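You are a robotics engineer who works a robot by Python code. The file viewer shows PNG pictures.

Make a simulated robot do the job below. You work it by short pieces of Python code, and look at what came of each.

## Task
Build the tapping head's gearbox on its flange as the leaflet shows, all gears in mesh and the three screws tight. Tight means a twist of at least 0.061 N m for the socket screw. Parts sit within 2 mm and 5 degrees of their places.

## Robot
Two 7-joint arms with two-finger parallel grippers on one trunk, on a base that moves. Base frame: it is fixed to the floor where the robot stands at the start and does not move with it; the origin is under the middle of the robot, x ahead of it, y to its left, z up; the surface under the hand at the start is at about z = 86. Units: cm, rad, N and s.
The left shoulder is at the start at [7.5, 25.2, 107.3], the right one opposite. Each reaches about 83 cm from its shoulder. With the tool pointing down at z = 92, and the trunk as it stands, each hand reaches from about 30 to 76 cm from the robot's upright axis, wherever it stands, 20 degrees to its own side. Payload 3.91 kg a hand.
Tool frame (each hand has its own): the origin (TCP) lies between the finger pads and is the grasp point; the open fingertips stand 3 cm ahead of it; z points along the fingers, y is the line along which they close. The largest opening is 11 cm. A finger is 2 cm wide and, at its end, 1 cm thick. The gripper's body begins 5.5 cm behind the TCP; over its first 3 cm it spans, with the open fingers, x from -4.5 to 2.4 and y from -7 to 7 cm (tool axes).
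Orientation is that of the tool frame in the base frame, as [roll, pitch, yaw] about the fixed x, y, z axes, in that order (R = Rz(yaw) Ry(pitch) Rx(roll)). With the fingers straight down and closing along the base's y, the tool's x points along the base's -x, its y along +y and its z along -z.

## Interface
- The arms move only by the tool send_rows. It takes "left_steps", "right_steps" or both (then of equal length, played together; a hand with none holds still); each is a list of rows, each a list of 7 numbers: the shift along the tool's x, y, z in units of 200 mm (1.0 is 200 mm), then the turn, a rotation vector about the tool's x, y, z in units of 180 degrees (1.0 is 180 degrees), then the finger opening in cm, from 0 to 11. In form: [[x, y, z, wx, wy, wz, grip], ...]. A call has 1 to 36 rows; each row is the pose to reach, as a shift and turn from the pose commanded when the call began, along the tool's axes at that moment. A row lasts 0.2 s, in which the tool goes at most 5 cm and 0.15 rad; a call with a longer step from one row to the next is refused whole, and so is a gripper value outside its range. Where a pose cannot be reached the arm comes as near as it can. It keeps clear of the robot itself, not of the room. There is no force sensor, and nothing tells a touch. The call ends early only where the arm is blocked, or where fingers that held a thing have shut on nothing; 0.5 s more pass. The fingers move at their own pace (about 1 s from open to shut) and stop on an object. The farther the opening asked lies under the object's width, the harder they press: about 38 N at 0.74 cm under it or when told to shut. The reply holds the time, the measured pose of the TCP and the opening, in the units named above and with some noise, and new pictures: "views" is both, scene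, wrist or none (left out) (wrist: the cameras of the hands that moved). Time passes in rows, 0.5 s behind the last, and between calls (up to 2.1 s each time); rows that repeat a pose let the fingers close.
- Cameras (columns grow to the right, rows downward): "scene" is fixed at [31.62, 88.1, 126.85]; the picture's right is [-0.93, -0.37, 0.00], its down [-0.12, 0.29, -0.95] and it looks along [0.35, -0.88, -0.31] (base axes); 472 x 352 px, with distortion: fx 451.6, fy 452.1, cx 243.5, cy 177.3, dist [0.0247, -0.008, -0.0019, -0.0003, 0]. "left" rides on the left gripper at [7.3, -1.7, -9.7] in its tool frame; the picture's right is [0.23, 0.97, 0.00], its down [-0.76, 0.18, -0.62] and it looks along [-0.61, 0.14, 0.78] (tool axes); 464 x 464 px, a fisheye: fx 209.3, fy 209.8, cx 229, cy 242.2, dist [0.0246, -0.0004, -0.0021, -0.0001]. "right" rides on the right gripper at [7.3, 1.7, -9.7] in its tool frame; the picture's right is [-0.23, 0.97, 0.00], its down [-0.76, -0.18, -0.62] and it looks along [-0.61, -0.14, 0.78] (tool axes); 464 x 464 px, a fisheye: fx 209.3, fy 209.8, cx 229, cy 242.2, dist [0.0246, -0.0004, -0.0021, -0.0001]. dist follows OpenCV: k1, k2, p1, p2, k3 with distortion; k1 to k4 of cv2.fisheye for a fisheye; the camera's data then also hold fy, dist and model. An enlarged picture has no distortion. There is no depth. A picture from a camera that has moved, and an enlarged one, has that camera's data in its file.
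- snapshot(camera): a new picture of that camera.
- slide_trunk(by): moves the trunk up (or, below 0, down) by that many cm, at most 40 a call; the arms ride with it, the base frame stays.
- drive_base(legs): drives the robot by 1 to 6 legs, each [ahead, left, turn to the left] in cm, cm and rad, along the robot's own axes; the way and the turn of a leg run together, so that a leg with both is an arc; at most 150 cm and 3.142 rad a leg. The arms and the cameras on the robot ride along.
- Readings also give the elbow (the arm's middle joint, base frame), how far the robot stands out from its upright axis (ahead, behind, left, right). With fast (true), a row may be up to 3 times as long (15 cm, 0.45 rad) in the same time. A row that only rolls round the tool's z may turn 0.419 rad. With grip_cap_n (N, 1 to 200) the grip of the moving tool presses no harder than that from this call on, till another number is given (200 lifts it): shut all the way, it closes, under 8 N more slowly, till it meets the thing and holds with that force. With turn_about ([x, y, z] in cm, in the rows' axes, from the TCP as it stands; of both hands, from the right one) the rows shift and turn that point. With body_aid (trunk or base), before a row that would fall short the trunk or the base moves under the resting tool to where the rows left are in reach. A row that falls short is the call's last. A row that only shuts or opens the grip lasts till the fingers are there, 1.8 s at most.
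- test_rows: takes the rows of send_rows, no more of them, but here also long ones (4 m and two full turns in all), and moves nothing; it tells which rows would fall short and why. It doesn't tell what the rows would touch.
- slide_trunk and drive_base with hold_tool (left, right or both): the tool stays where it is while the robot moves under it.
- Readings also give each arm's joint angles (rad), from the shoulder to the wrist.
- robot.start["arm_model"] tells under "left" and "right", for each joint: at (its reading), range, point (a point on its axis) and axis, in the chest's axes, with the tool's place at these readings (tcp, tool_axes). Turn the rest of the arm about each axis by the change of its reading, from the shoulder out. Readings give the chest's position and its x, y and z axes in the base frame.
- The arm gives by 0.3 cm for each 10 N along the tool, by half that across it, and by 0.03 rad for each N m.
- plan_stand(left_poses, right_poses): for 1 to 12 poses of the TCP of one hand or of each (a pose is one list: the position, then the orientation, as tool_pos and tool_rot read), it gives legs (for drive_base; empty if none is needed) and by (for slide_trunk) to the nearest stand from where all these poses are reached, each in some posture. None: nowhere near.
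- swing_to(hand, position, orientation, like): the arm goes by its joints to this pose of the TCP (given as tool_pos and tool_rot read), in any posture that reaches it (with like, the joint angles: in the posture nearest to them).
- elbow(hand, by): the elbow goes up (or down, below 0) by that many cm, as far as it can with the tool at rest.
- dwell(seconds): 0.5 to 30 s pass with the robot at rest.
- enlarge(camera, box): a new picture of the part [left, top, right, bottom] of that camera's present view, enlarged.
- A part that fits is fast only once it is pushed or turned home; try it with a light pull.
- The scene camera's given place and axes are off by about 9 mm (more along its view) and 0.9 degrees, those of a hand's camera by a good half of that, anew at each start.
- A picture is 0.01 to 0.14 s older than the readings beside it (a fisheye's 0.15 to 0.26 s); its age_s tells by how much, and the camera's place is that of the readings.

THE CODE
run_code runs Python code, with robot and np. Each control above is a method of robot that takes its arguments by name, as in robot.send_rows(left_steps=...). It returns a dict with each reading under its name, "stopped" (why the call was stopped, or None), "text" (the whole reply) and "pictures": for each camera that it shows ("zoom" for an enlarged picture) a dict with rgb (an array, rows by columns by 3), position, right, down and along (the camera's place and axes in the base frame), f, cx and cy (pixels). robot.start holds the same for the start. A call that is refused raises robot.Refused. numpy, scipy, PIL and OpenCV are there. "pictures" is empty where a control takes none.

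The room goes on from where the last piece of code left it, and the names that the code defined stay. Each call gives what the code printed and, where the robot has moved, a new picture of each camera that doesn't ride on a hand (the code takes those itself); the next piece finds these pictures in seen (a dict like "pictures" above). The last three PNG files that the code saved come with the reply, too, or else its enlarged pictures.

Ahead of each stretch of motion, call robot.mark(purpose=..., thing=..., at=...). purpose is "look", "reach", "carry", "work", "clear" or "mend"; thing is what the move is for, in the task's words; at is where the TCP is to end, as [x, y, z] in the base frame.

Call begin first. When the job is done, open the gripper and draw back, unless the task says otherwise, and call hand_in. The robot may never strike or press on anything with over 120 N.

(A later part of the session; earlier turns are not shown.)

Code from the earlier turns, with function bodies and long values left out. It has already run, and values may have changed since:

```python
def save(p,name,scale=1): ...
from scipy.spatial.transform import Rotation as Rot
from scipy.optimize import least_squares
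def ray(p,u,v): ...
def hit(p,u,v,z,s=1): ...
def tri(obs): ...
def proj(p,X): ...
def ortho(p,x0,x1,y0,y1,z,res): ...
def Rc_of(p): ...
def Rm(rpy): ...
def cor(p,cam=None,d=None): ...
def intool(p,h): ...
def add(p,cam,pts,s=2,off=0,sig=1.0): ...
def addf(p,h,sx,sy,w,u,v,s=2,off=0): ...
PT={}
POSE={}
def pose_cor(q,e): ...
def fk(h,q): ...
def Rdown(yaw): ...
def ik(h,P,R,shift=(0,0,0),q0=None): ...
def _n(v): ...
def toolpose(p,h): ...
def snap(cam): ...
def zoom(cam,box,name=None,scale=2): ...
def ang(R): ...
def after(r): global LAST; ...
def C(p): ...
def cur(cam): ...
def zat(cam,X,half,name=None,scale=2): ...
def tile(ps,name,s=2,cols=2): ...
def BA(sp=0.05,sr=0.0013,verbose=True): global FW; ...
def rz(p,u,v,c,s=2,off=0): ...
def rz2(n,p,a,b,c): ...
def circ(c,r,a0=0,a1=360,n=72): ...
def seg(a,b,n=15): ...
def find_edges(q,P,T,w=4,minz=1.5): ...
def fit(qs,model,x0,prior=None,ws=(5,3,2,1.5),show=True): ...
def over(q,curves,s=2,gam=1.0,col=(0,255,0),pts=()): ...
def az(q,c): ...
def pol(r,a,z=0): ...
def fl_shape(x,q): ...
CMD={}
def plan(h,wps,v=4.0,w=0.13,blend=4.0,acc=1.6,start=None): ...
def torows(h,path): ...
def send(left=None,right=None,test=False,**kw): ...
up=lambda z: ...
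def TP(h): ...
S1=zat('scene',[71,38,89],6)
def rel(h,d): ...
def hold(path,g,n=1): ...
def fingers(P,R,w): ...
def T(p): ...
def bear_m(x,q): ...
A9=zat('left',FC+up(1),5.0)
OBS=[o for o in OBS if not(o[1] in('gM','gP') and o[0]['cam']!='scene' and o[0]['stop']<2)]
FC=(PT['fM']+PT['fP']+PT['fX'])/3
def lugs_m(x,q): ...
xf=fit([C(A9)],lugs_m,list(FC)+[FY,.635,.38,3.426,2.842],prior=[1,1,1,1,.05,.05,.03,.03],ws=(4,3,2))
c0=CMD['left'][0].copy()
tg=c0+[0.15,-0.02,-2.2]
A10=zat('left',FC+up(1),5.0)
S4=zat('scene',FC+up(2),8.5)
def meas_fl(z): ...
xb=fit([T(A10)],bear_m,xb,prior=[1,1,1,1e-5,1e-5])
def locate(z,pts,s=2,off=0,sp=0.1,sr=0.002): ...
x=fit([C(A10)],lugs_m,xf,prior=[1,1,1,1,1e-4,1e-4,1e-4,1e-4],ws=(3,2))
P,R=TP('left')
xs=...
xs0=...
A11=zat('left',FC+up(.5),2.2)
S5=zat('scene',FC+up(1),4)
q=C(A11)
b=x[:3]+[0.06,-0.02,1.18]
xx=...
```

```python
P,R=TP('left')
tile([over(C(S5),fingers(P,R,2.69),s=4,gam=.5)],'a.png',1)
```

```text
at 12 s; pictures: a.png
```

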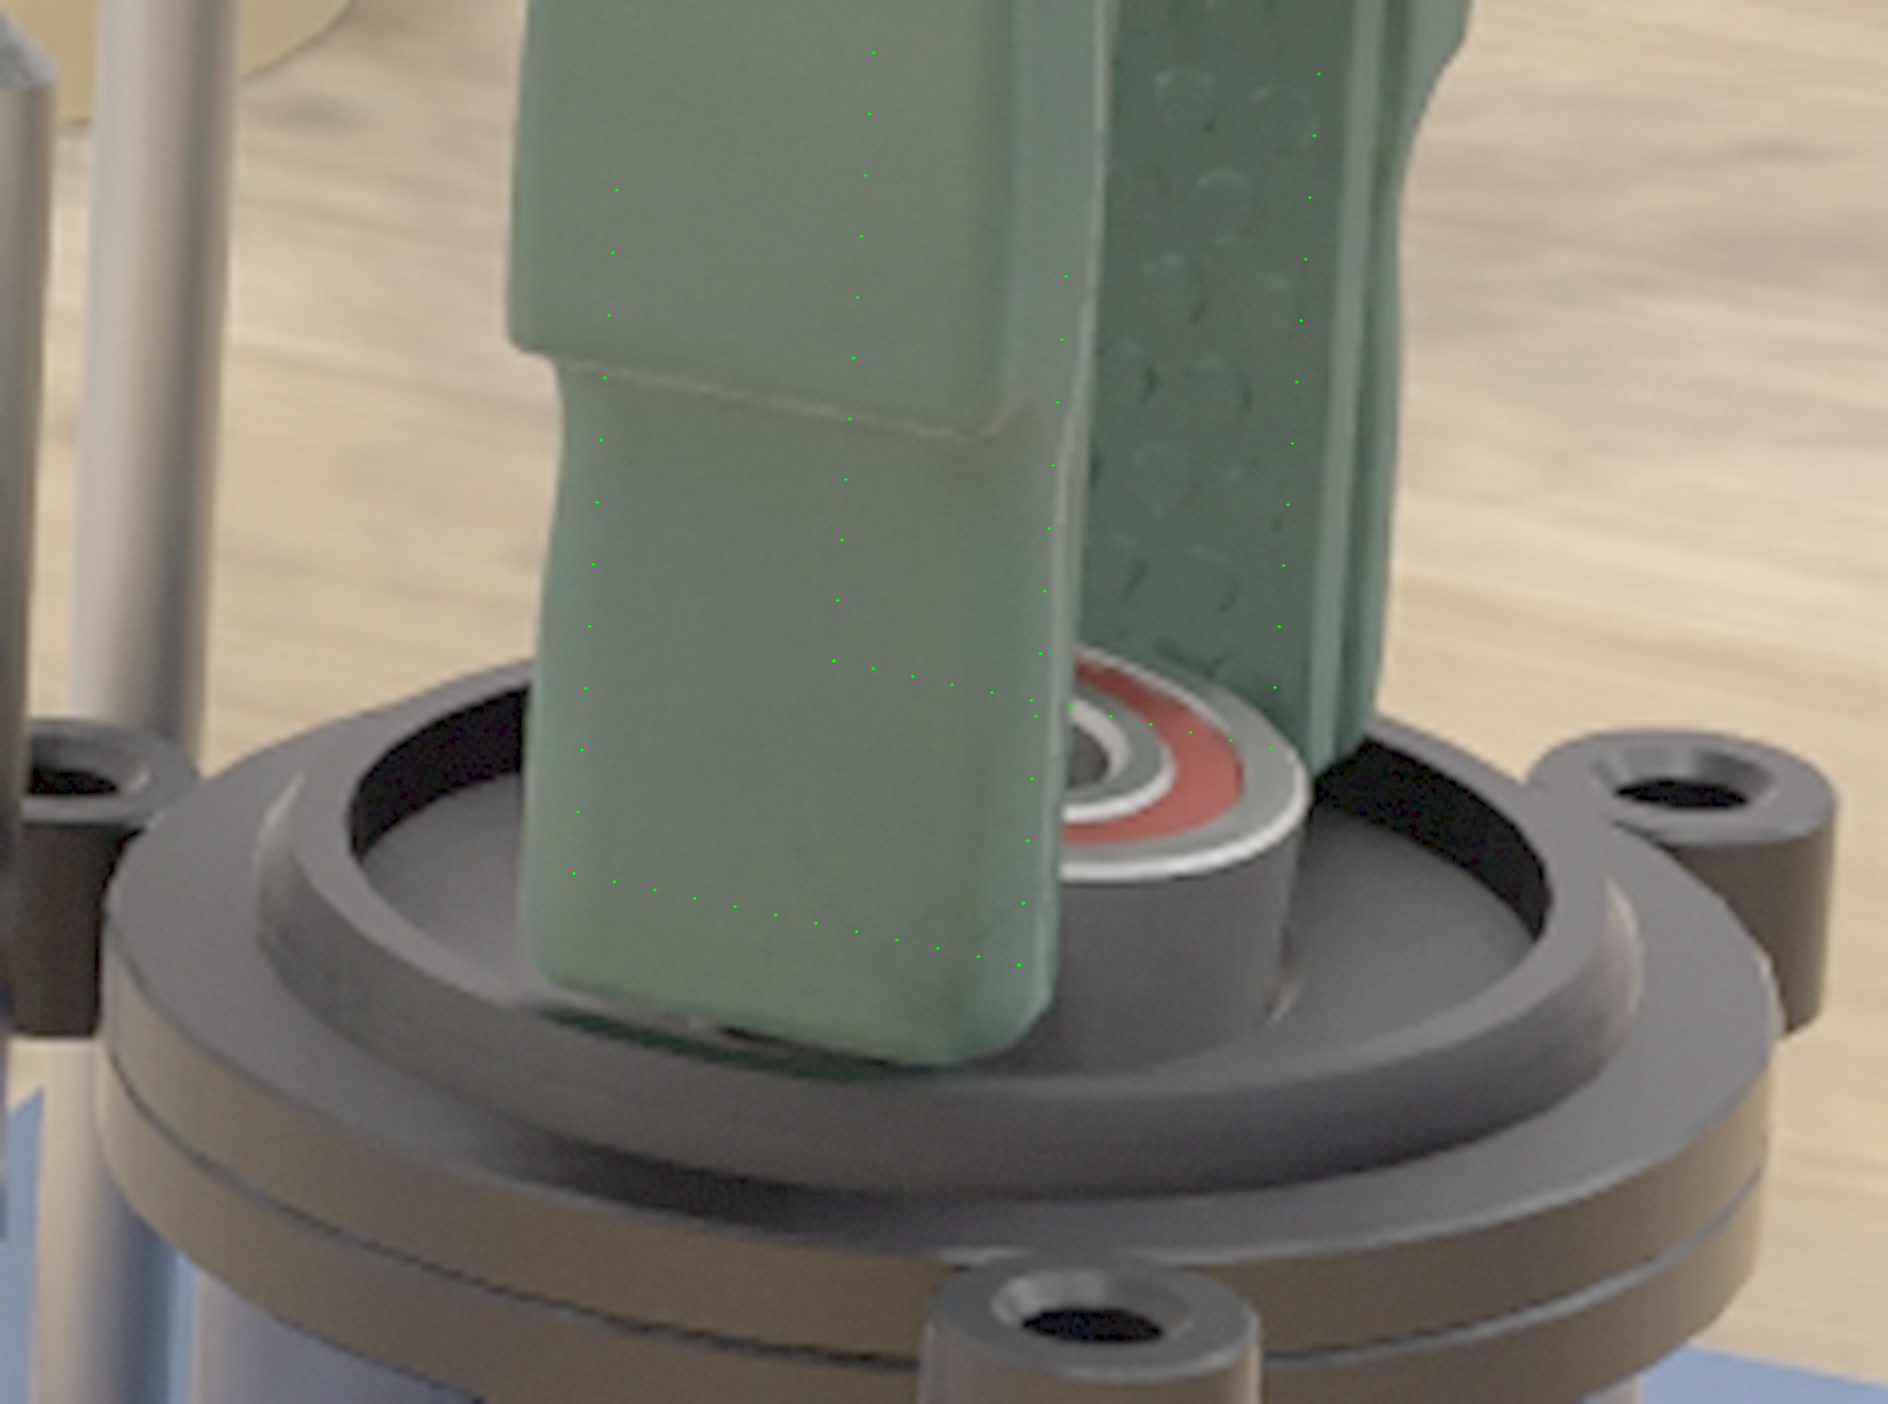

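```python
cv=[circ(x[:3],1.52,n=50),circ(x[:3]+up(.38),2.507),circ(x[:3],2.507,-60,60,20)]
tile([over(C(A11),fingers(P,R,2.69)+cv,gam=.6),over(C(S5),cv+[circ(x[:3]+pol(4.009,x[3]+k*2*np.pi/3),.654,n=24) for k in range(3)],gam=.6)],'a.png',1)
print(S5['f'],S4['f'],A11['f'])
```

```text
6096.2 2810.1 1415.7
at 12 s; pictures: a.png
```

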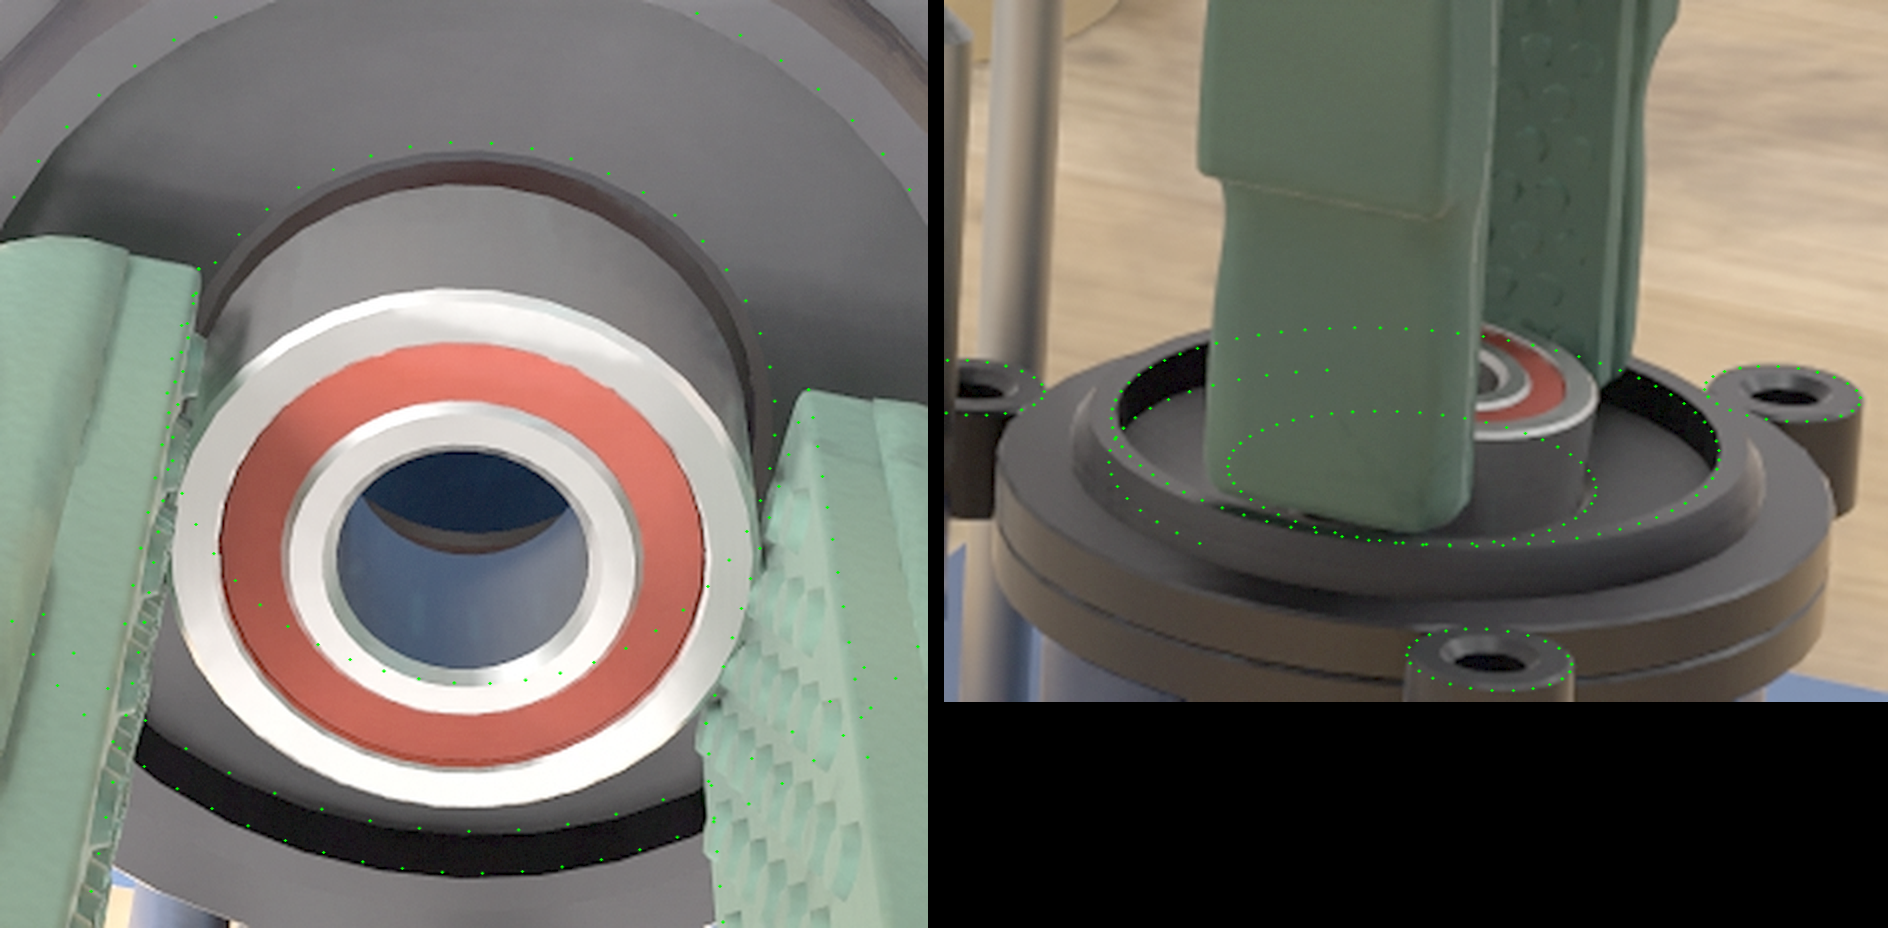

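```python
r=robot.dwell(seconds=0.5);after(r)
A12=zat('left',FC+up(1),5.0);A11=zat('left',FC+up(.5),2.2);S6=zat('scene',FC+up(1),4)
tile([over(C(A12),[],gam=.7),over(C(A11),[],gam=.55)],'a.png',1);save(S6,'b.png',2)
```

```text
t 12.6 stopped None
left cam [50.782 -4.066 94.193] [  -1.6   -1.8 -138.1] read [50.84, -4.08, 94.28] [   0.   -1. -140.] grip 2.68
right cam [ 50.092 -15.389 114.031] [-1.1 -1.3  0.1] read [50.11, -15.35, 113.91] [-1. -1.  2.] grip 11.02
at 13 s; pictures: scene, a.png, b.png
```

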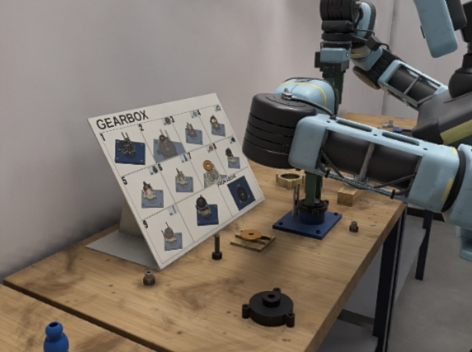

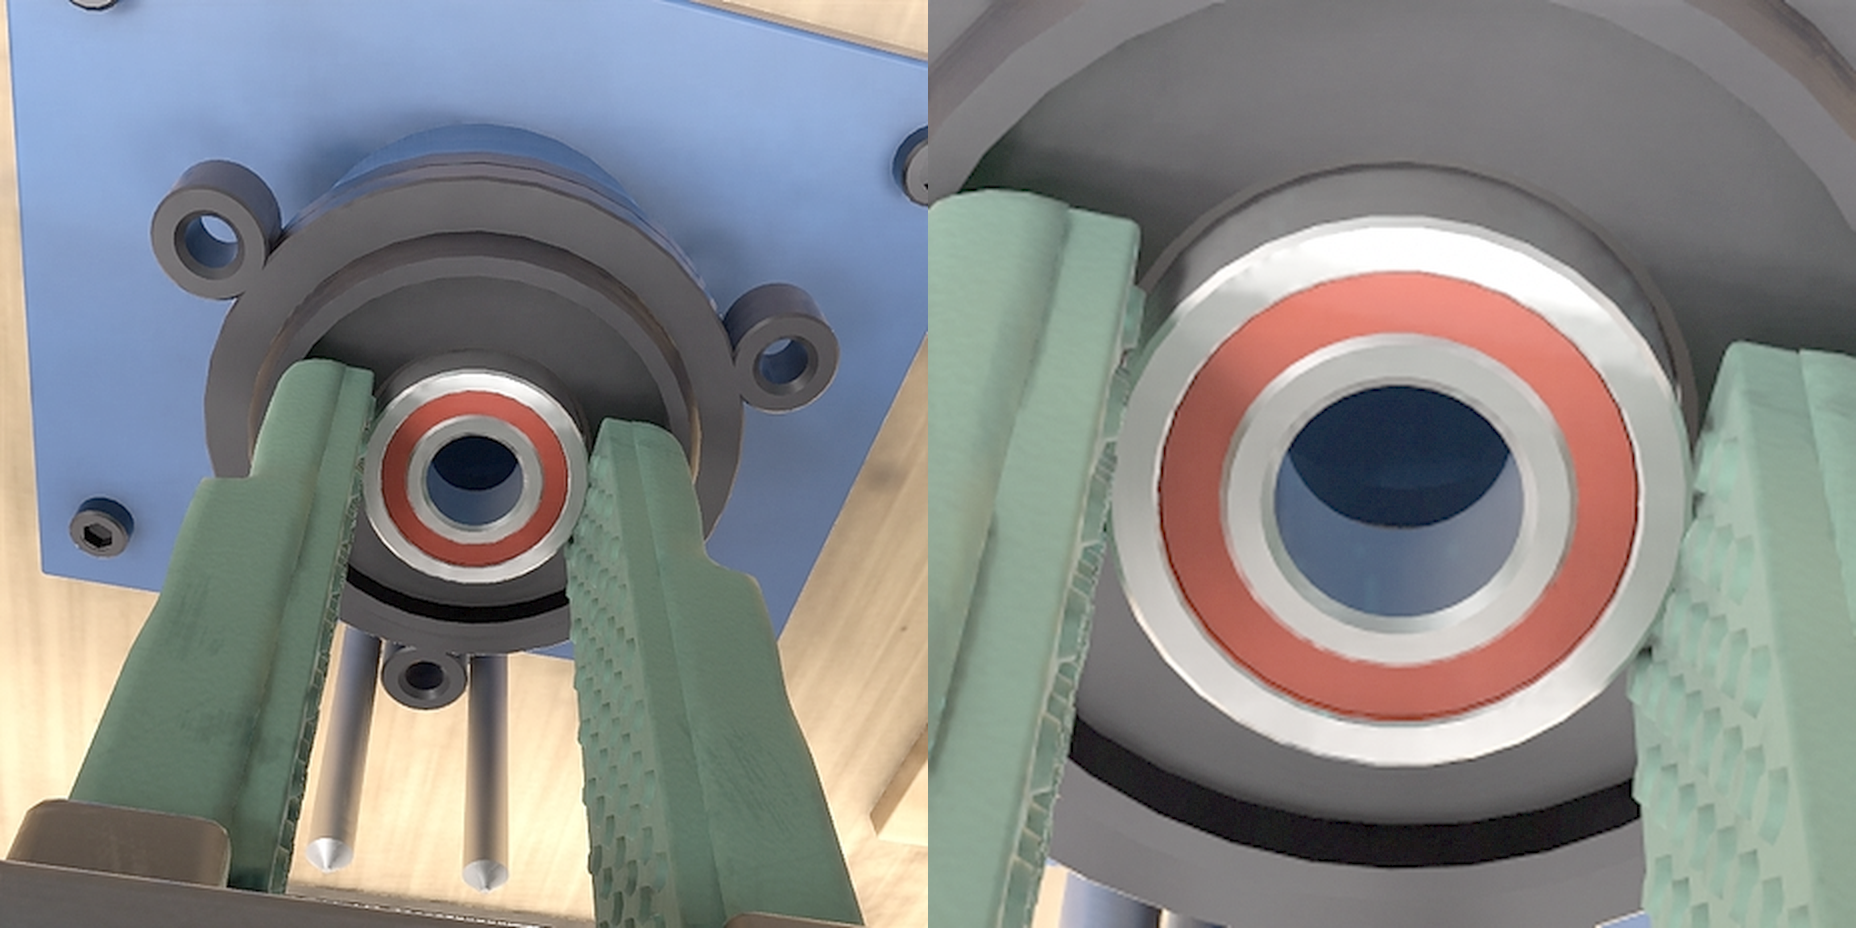

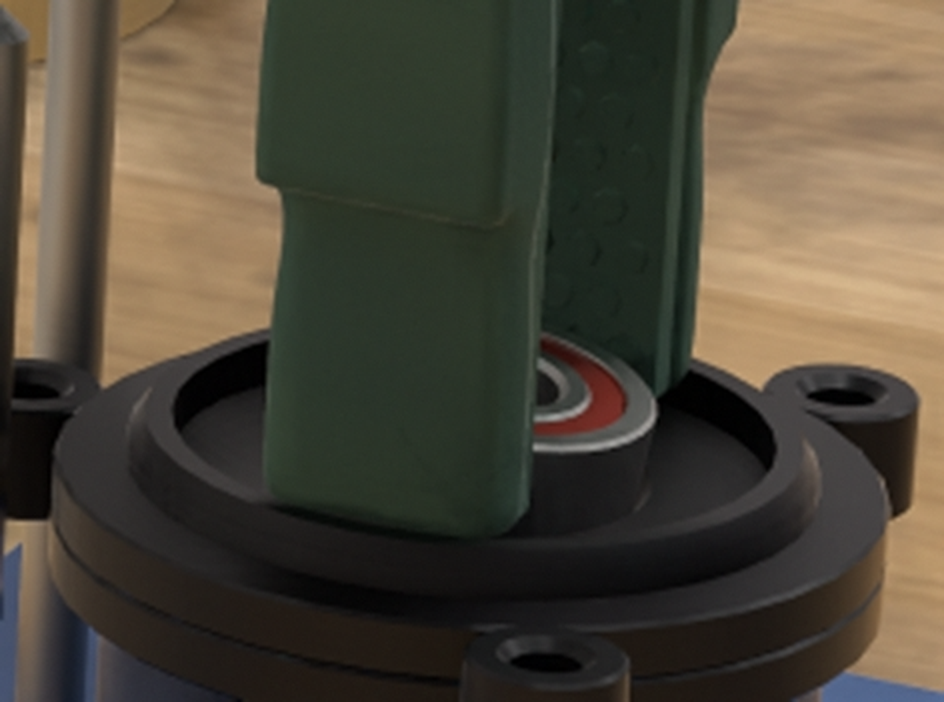

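```python
OBS=[o for o in OBS if not(o[0] is A10)]
locate(A12,dict(fM=(208,238),fP=(780,364),fX=(424,678),bPM=(97,535),gM=(327,867),gP=(486,889)))
x=fit([C(A12)],lugs_m,xf,prior=[1,1,1,1,1e-4,1e-4,1e-4,1e-4],ws=(3,2));P,R=TP('left');print('tcp rel',P-x[:3],P,ang(R)*1000)
def tilt(m,c,rx,ry):
    Rr=Rot.from_rotvec([rx,ry,0]).as_matrix();return [((a-c)@Rr.T+c,b@Rr.T) for a,b in m]
xx=fit([C(A11)],lambda x,q:tilt([circ(x[:3],1.14),circ(x[:3],.845)],x[:3],0,x[3]),list(P+R@[0.03,-.02,2.5])+[-.12],ws=(4,3,2));print(xx[:3]-x[:3],np.degrees(xx[3]))
tile([over(C(S6),fingers(P,R,2.69),s=2,gam=.5)],'a.png',1)
```

```text
locate [ 0.001 -0.005  0.024] [ 1.287  1.768 -0.91 ] res [ 0.   1.9  1.8 -0.9 -0.7  0.  -0.2 -0.6 -0.5 -0.3 -0.7 -0.5]
fit [50.812 -4.08  90.828 -0.134  0.654  0.397  3.453  2.852] n 201 med px 0.23
tcp rel [-0.045  0.014  3.377] [50.767 -4.066 94.204] [  -0.273   -0.047 -138.968]
fit [50.666 -4.075 91.804 -0.163] n 145 med px 0.19
[-0.146  0.005  0.977] -9.320857305275927
at 13 s; pictures: a.png
```

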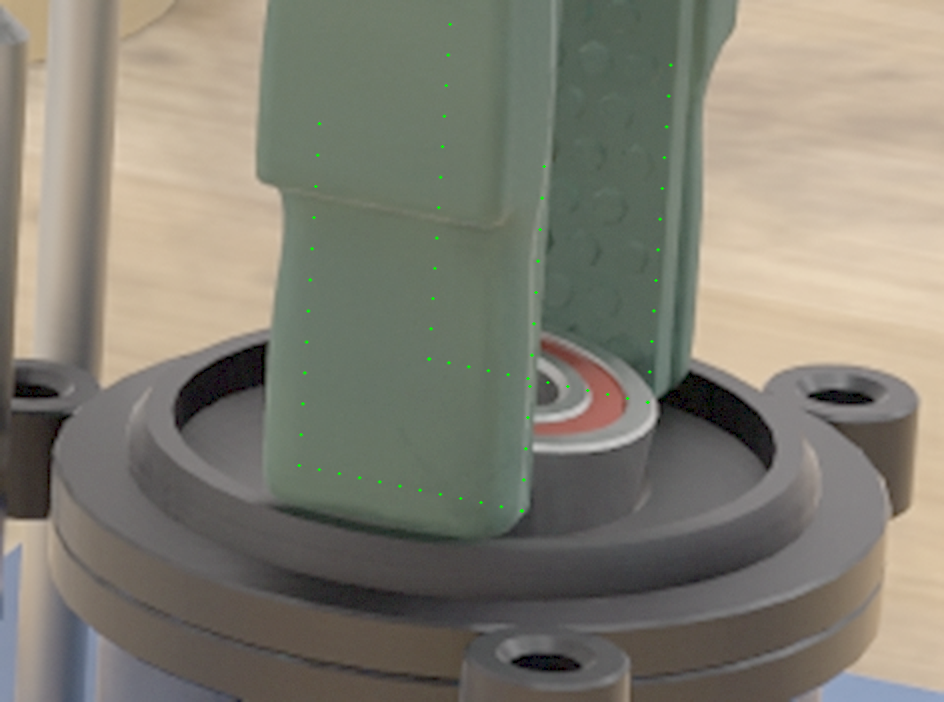

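```python
def settle(path,n=2): return path+[path[-1]]*n
c0,R0_,_=CMD['left']
pth=[(c0+[-0.03,0,0.1],R0_,3.8),(c0+[-0.06,0,0.25],R0_,3.8),(c0+[-0.06,0,0.5],R0_,3.8),(c0+[-0.06,0,1.0],R0_,3.8),(c0+[-0.06,0,1.4],R0_,3.8)]
robot.mark(purpose='clear',thing='bearing',at=pth[-1][0].tolist())
r=send(left=settle(pth))
A12=zat('left',FC+up(1),5.0);S6=zat('scene',FC+up(1),4)
tile([over(C(A12),[],gam=.7),over(C(S6),[],gam=.6)],'a.png',1)
```

```text
7 rows; cmd left [50.895 -4.094 95.4  ] [  -0.    0. -139.] 3.8
t 14.0 stopped None
left cam [50.821 -4.158 95.686] [  -0.7    0.5 -139.5] read [50.83, -4.09, 95.57] [   0.   -1. -140.] grip 3.77
right cam [ 50.262 -15.406 113.967] [0.2 0.3 3. ] read [50.26, -15.38, 113.9] [-1. -1.  2.] grip 11.02
at 14 s; pictures: scene, a.png
```

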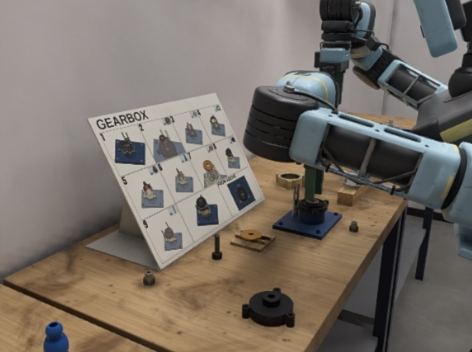

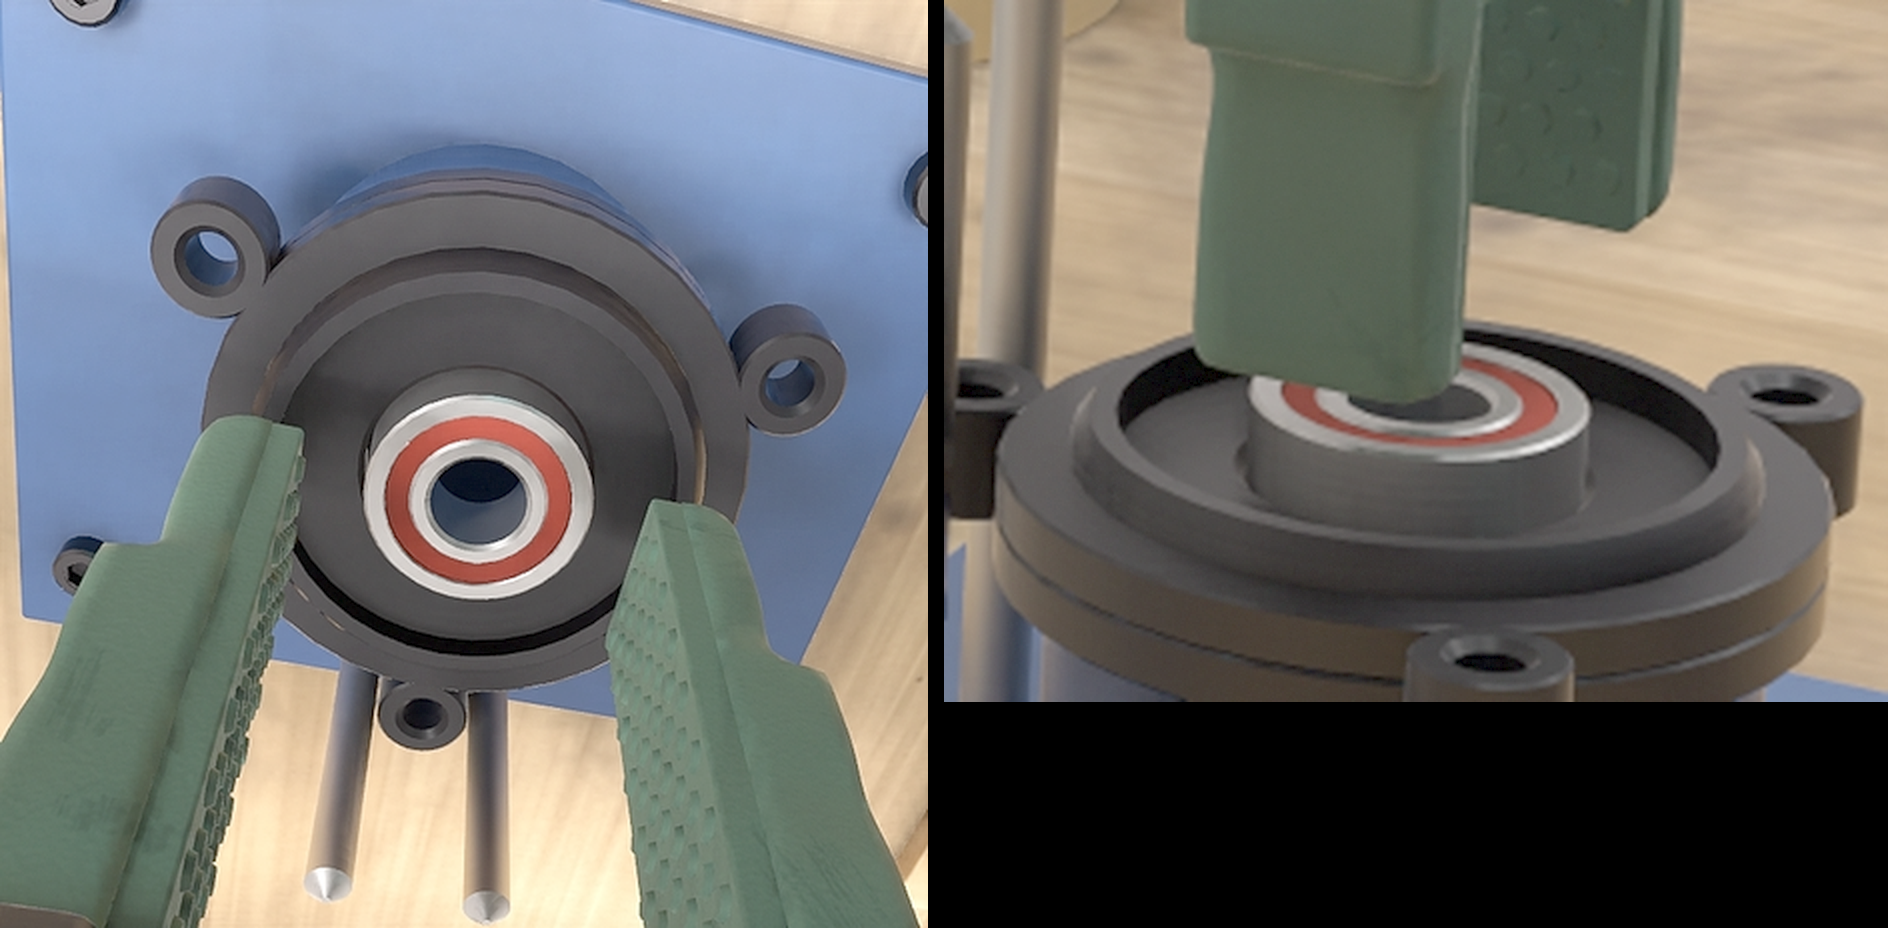

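```python
locate(A12,dict(fM=(208,261),fP=(789,386),fX=(421,717),gM=(326,897),gP=(486,921)))
x=fit([C(A12)],lugs_m,xf,prior=[1,1,1,1,1e-4,1e-4,1e-4,1e-4],ws=(3,2));P,R=TP('left');print('tcp',P,ang(R)*1000,'cmd',CMD['left'][0])
xx=fit([C(A12)],lambda x,q:tilt([circ(x[:3],1.14),circ(x[:3],.845)],x[:3],x[4],x[3]),list(x[:3]+up(.7))+[0,0],ws=(4,3,2));print(xx[:3]-x[:3],np.degrees(xx[3:]))
xs=fit([C(S6)],lambda x,q:tilt([circ([x[0],FC[1],x[1]],1.14,20,240,50),circ([x[0],FC[1],x[1]],.845,30,240,40)],np.array([x[0],FC[1],x[1]]),0,x[2]),[50.8,91.55,0],ws=(4,3,2));print(xs[:2]-xs0,np.degrees(xs[2]))
rz2('bearing',S1,(367,523),(606,497),PT['bear']);rz2('bearing',S1,(373,612),(610,582),PT['bear'])
```

```text
locate [-0.076 -0.028 -0.196] [-0.053  0.584 -0.165] res [ 0.3  0.2 -0.1 -0.3 -0.1  0.3 -0.3 -0.   0.1 -0.3]
fit [50.773 -4.08  90.851 -0.135  0.654  0.397  3.453  2.852] n 202 med px 0.22
tcp [50.74  -4.187 95.486] [  -0.711    1.048 -139.662] cmd [50.895 -4.094 95.4  ]
fit [50.697 -4.053 91.673  0.005 -0.007] n 149 med px 0.16
[-0.075  0.027  0.821] [ 0.303 -0.399]
fit [50.787 91.514 -0.001] n 93 med px 0.33
[0.007 0.687] -0.04822891731102965
bearing r 1.400 z 87.000 [ 1.39 87.06] [ 1.41 86.94]
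bearing r 1.397 z 85.786 [ 1.41 85.82] [ 1.39 85.75]
at 14 s; pictures: none, as the robot has not moved
```

```python
OBS=[o for o in OBS if not(o[0] is A9)]
BA(sp=0.08,sr=0.0016,verbose=['fM','fP','fX','k1','k2','k3','rMP'])
FC=(PT['fM']+PT['fP']+PT['fX'])/3;KC=(PT['k1']+PT['k2']+PT['k3'])/3;print(FC,KC)
pl=plan('left',[(CMD['left'][0]+up(4),None,None),([55,16,105],None,3.2)])
pr=plan('right',[([KC[0],KC[1],101],0.2,6.0),([KC[0],KC[1],96],0.2,6.0,2.5)])
send(left=pl,right=pr,test=True)
robot.mark(purpose='reach',thing='planet carrier',at=[KC[0],KC[1],92.7])
r=send(left=pl,right=settle(pr))
B7=zat('right',KC-up(1),4.5);B8=zat('right',PT['s2'],6);tile([B7,B8],'a.png');save(cur('right'),'b.png',1.5)
```

```text
left [ 0.437 -0.057  0.848] [-0.511  0.816 12.872] sd [0.029 0.036 0.094] [1.892 1.762 1.301]
right [-0.141  0.017 -0.568] [-4.721  2.062  1.007] sd [0.033 0.045 0.097] [2.345 1.799 1.424]
scene [ 0.311 -0.289 -2.244] [  4.514   7.005 -10.321] sd [0.131 0.168 0.151] [1.589 1.262 1.157]
finger [0.977 3.    0.106] rms 0.678695584472456
fM [48.344 -7.242 90.935] [0.063 0.041 0.105]
fP [49.306 -0.37  90.928] [0.062 0.038 0.105]
fX [54.764 -4.62  90.952] [0.066 0.04  0.105]
k1 [ 46.724 -23.292  92.507] [0.07  0.061 0.112]
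k2 [ 44.815 -25.759  92.54 ] [0.071 0.066 0.113]
k3 [ 43.637 -22.846  92.546] [0.069 0.06  0.111]
rMP [ 43.804 -18.212  89.371] [0.069 0.062 0.112]
big scene 0 cMP [-3.928 -0.959]
big left 0 fM [0.449 2.521]
big right 0 cMP [-0.722 -2.884]
big right 0 plB [2.575 1.854]
finger res [-0.1 -0.3 -0.3 -0.8 -0.3  0.4  0.2  0.1 -0.1  0.1  0.1 -0.3  0.4 -1.3 -0.2  2.7  1.2  1.3 -0.4  0.1 -0.2 -1. ]
[50.805 -4.077 90.938] [ 45.059 -23.965  92.531]
9 rows: every row is in reach
11 rows; cmd left [ 55.  16. 105.] [  -0.    0. -139.] 3.2
11 rows; cmd right [ 45.059 -23.965  96.   ] [ -0.   0. 200.] 6.0
t 16.3 stopped None
left cam [ 55.086  16.101 105.111] [  -2.3    1.  -140.2] read [55.01, 16.17, 105.1] [  -3.   -1. -141.] grip 3.18
right cam [ 45.164 -23.866  96.191] [  1.1  -0.2 199.9] read [45.15, -23.98, 96.21] [  0.  -3. 201.] grip 6.01
at 16 s; pictures: scene, a.png, b.png
```

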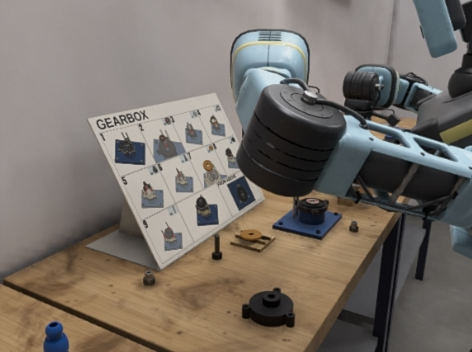

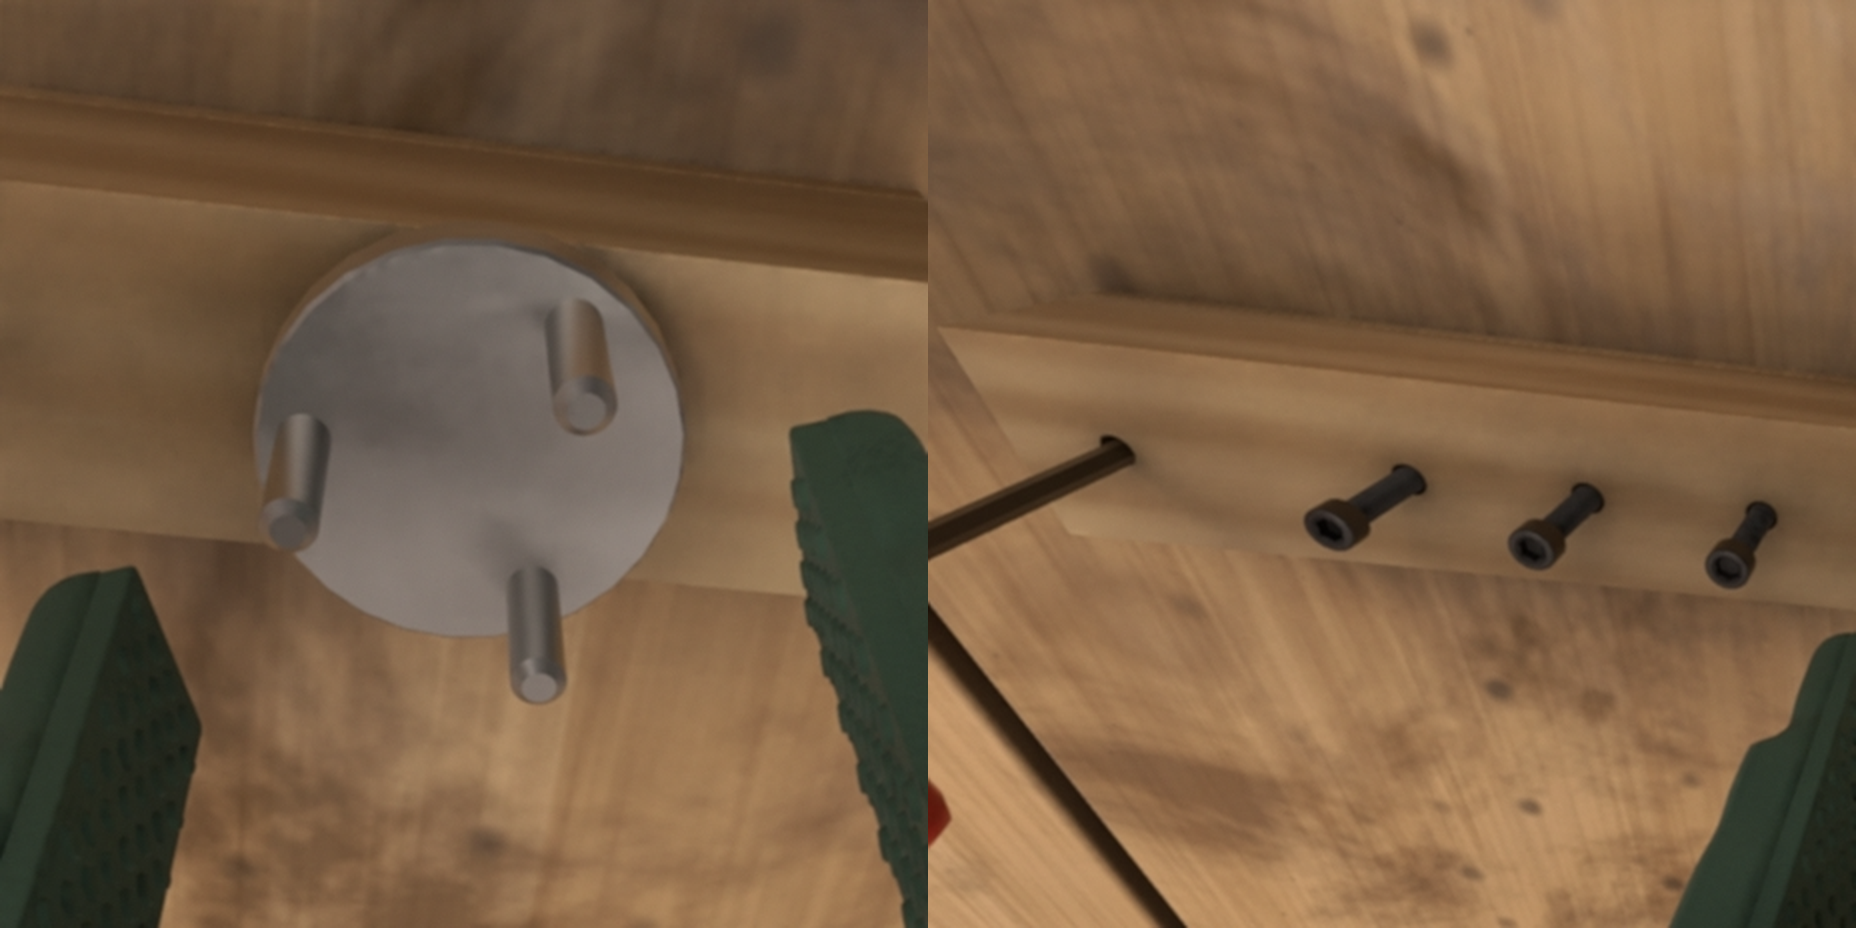

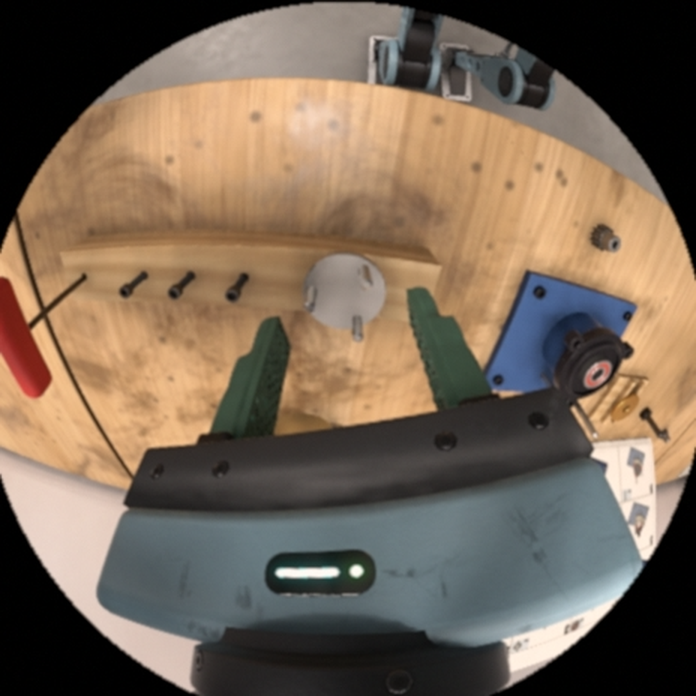

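```python
add(B7,'right',dict(k3=(586,411),k2=(288,531),k1=(538,688)),sig=1.3);add(B8,'right',dict(s3=(1329,528),s2=(1532,549),s1=(1728,569)),off=928)
addf(B7,'right',1,-1,6.0,134,565);addf(B7,'right',-1,-1,6.0,203,727);addf(B7,'right',1,1,6.0,789,428)
B9=zat('right',FC-up(1.5),6.5);A13=zat('left',FC-up(.5),7);tile([A13,B9],'a.png')
A14=zat('left',[62,14.5,88],7);B10=zat('right',PT['plA'],3);tile([A14,B10],'b.png')
```

```text
at 16 s; pictures: a.png, b.png
```

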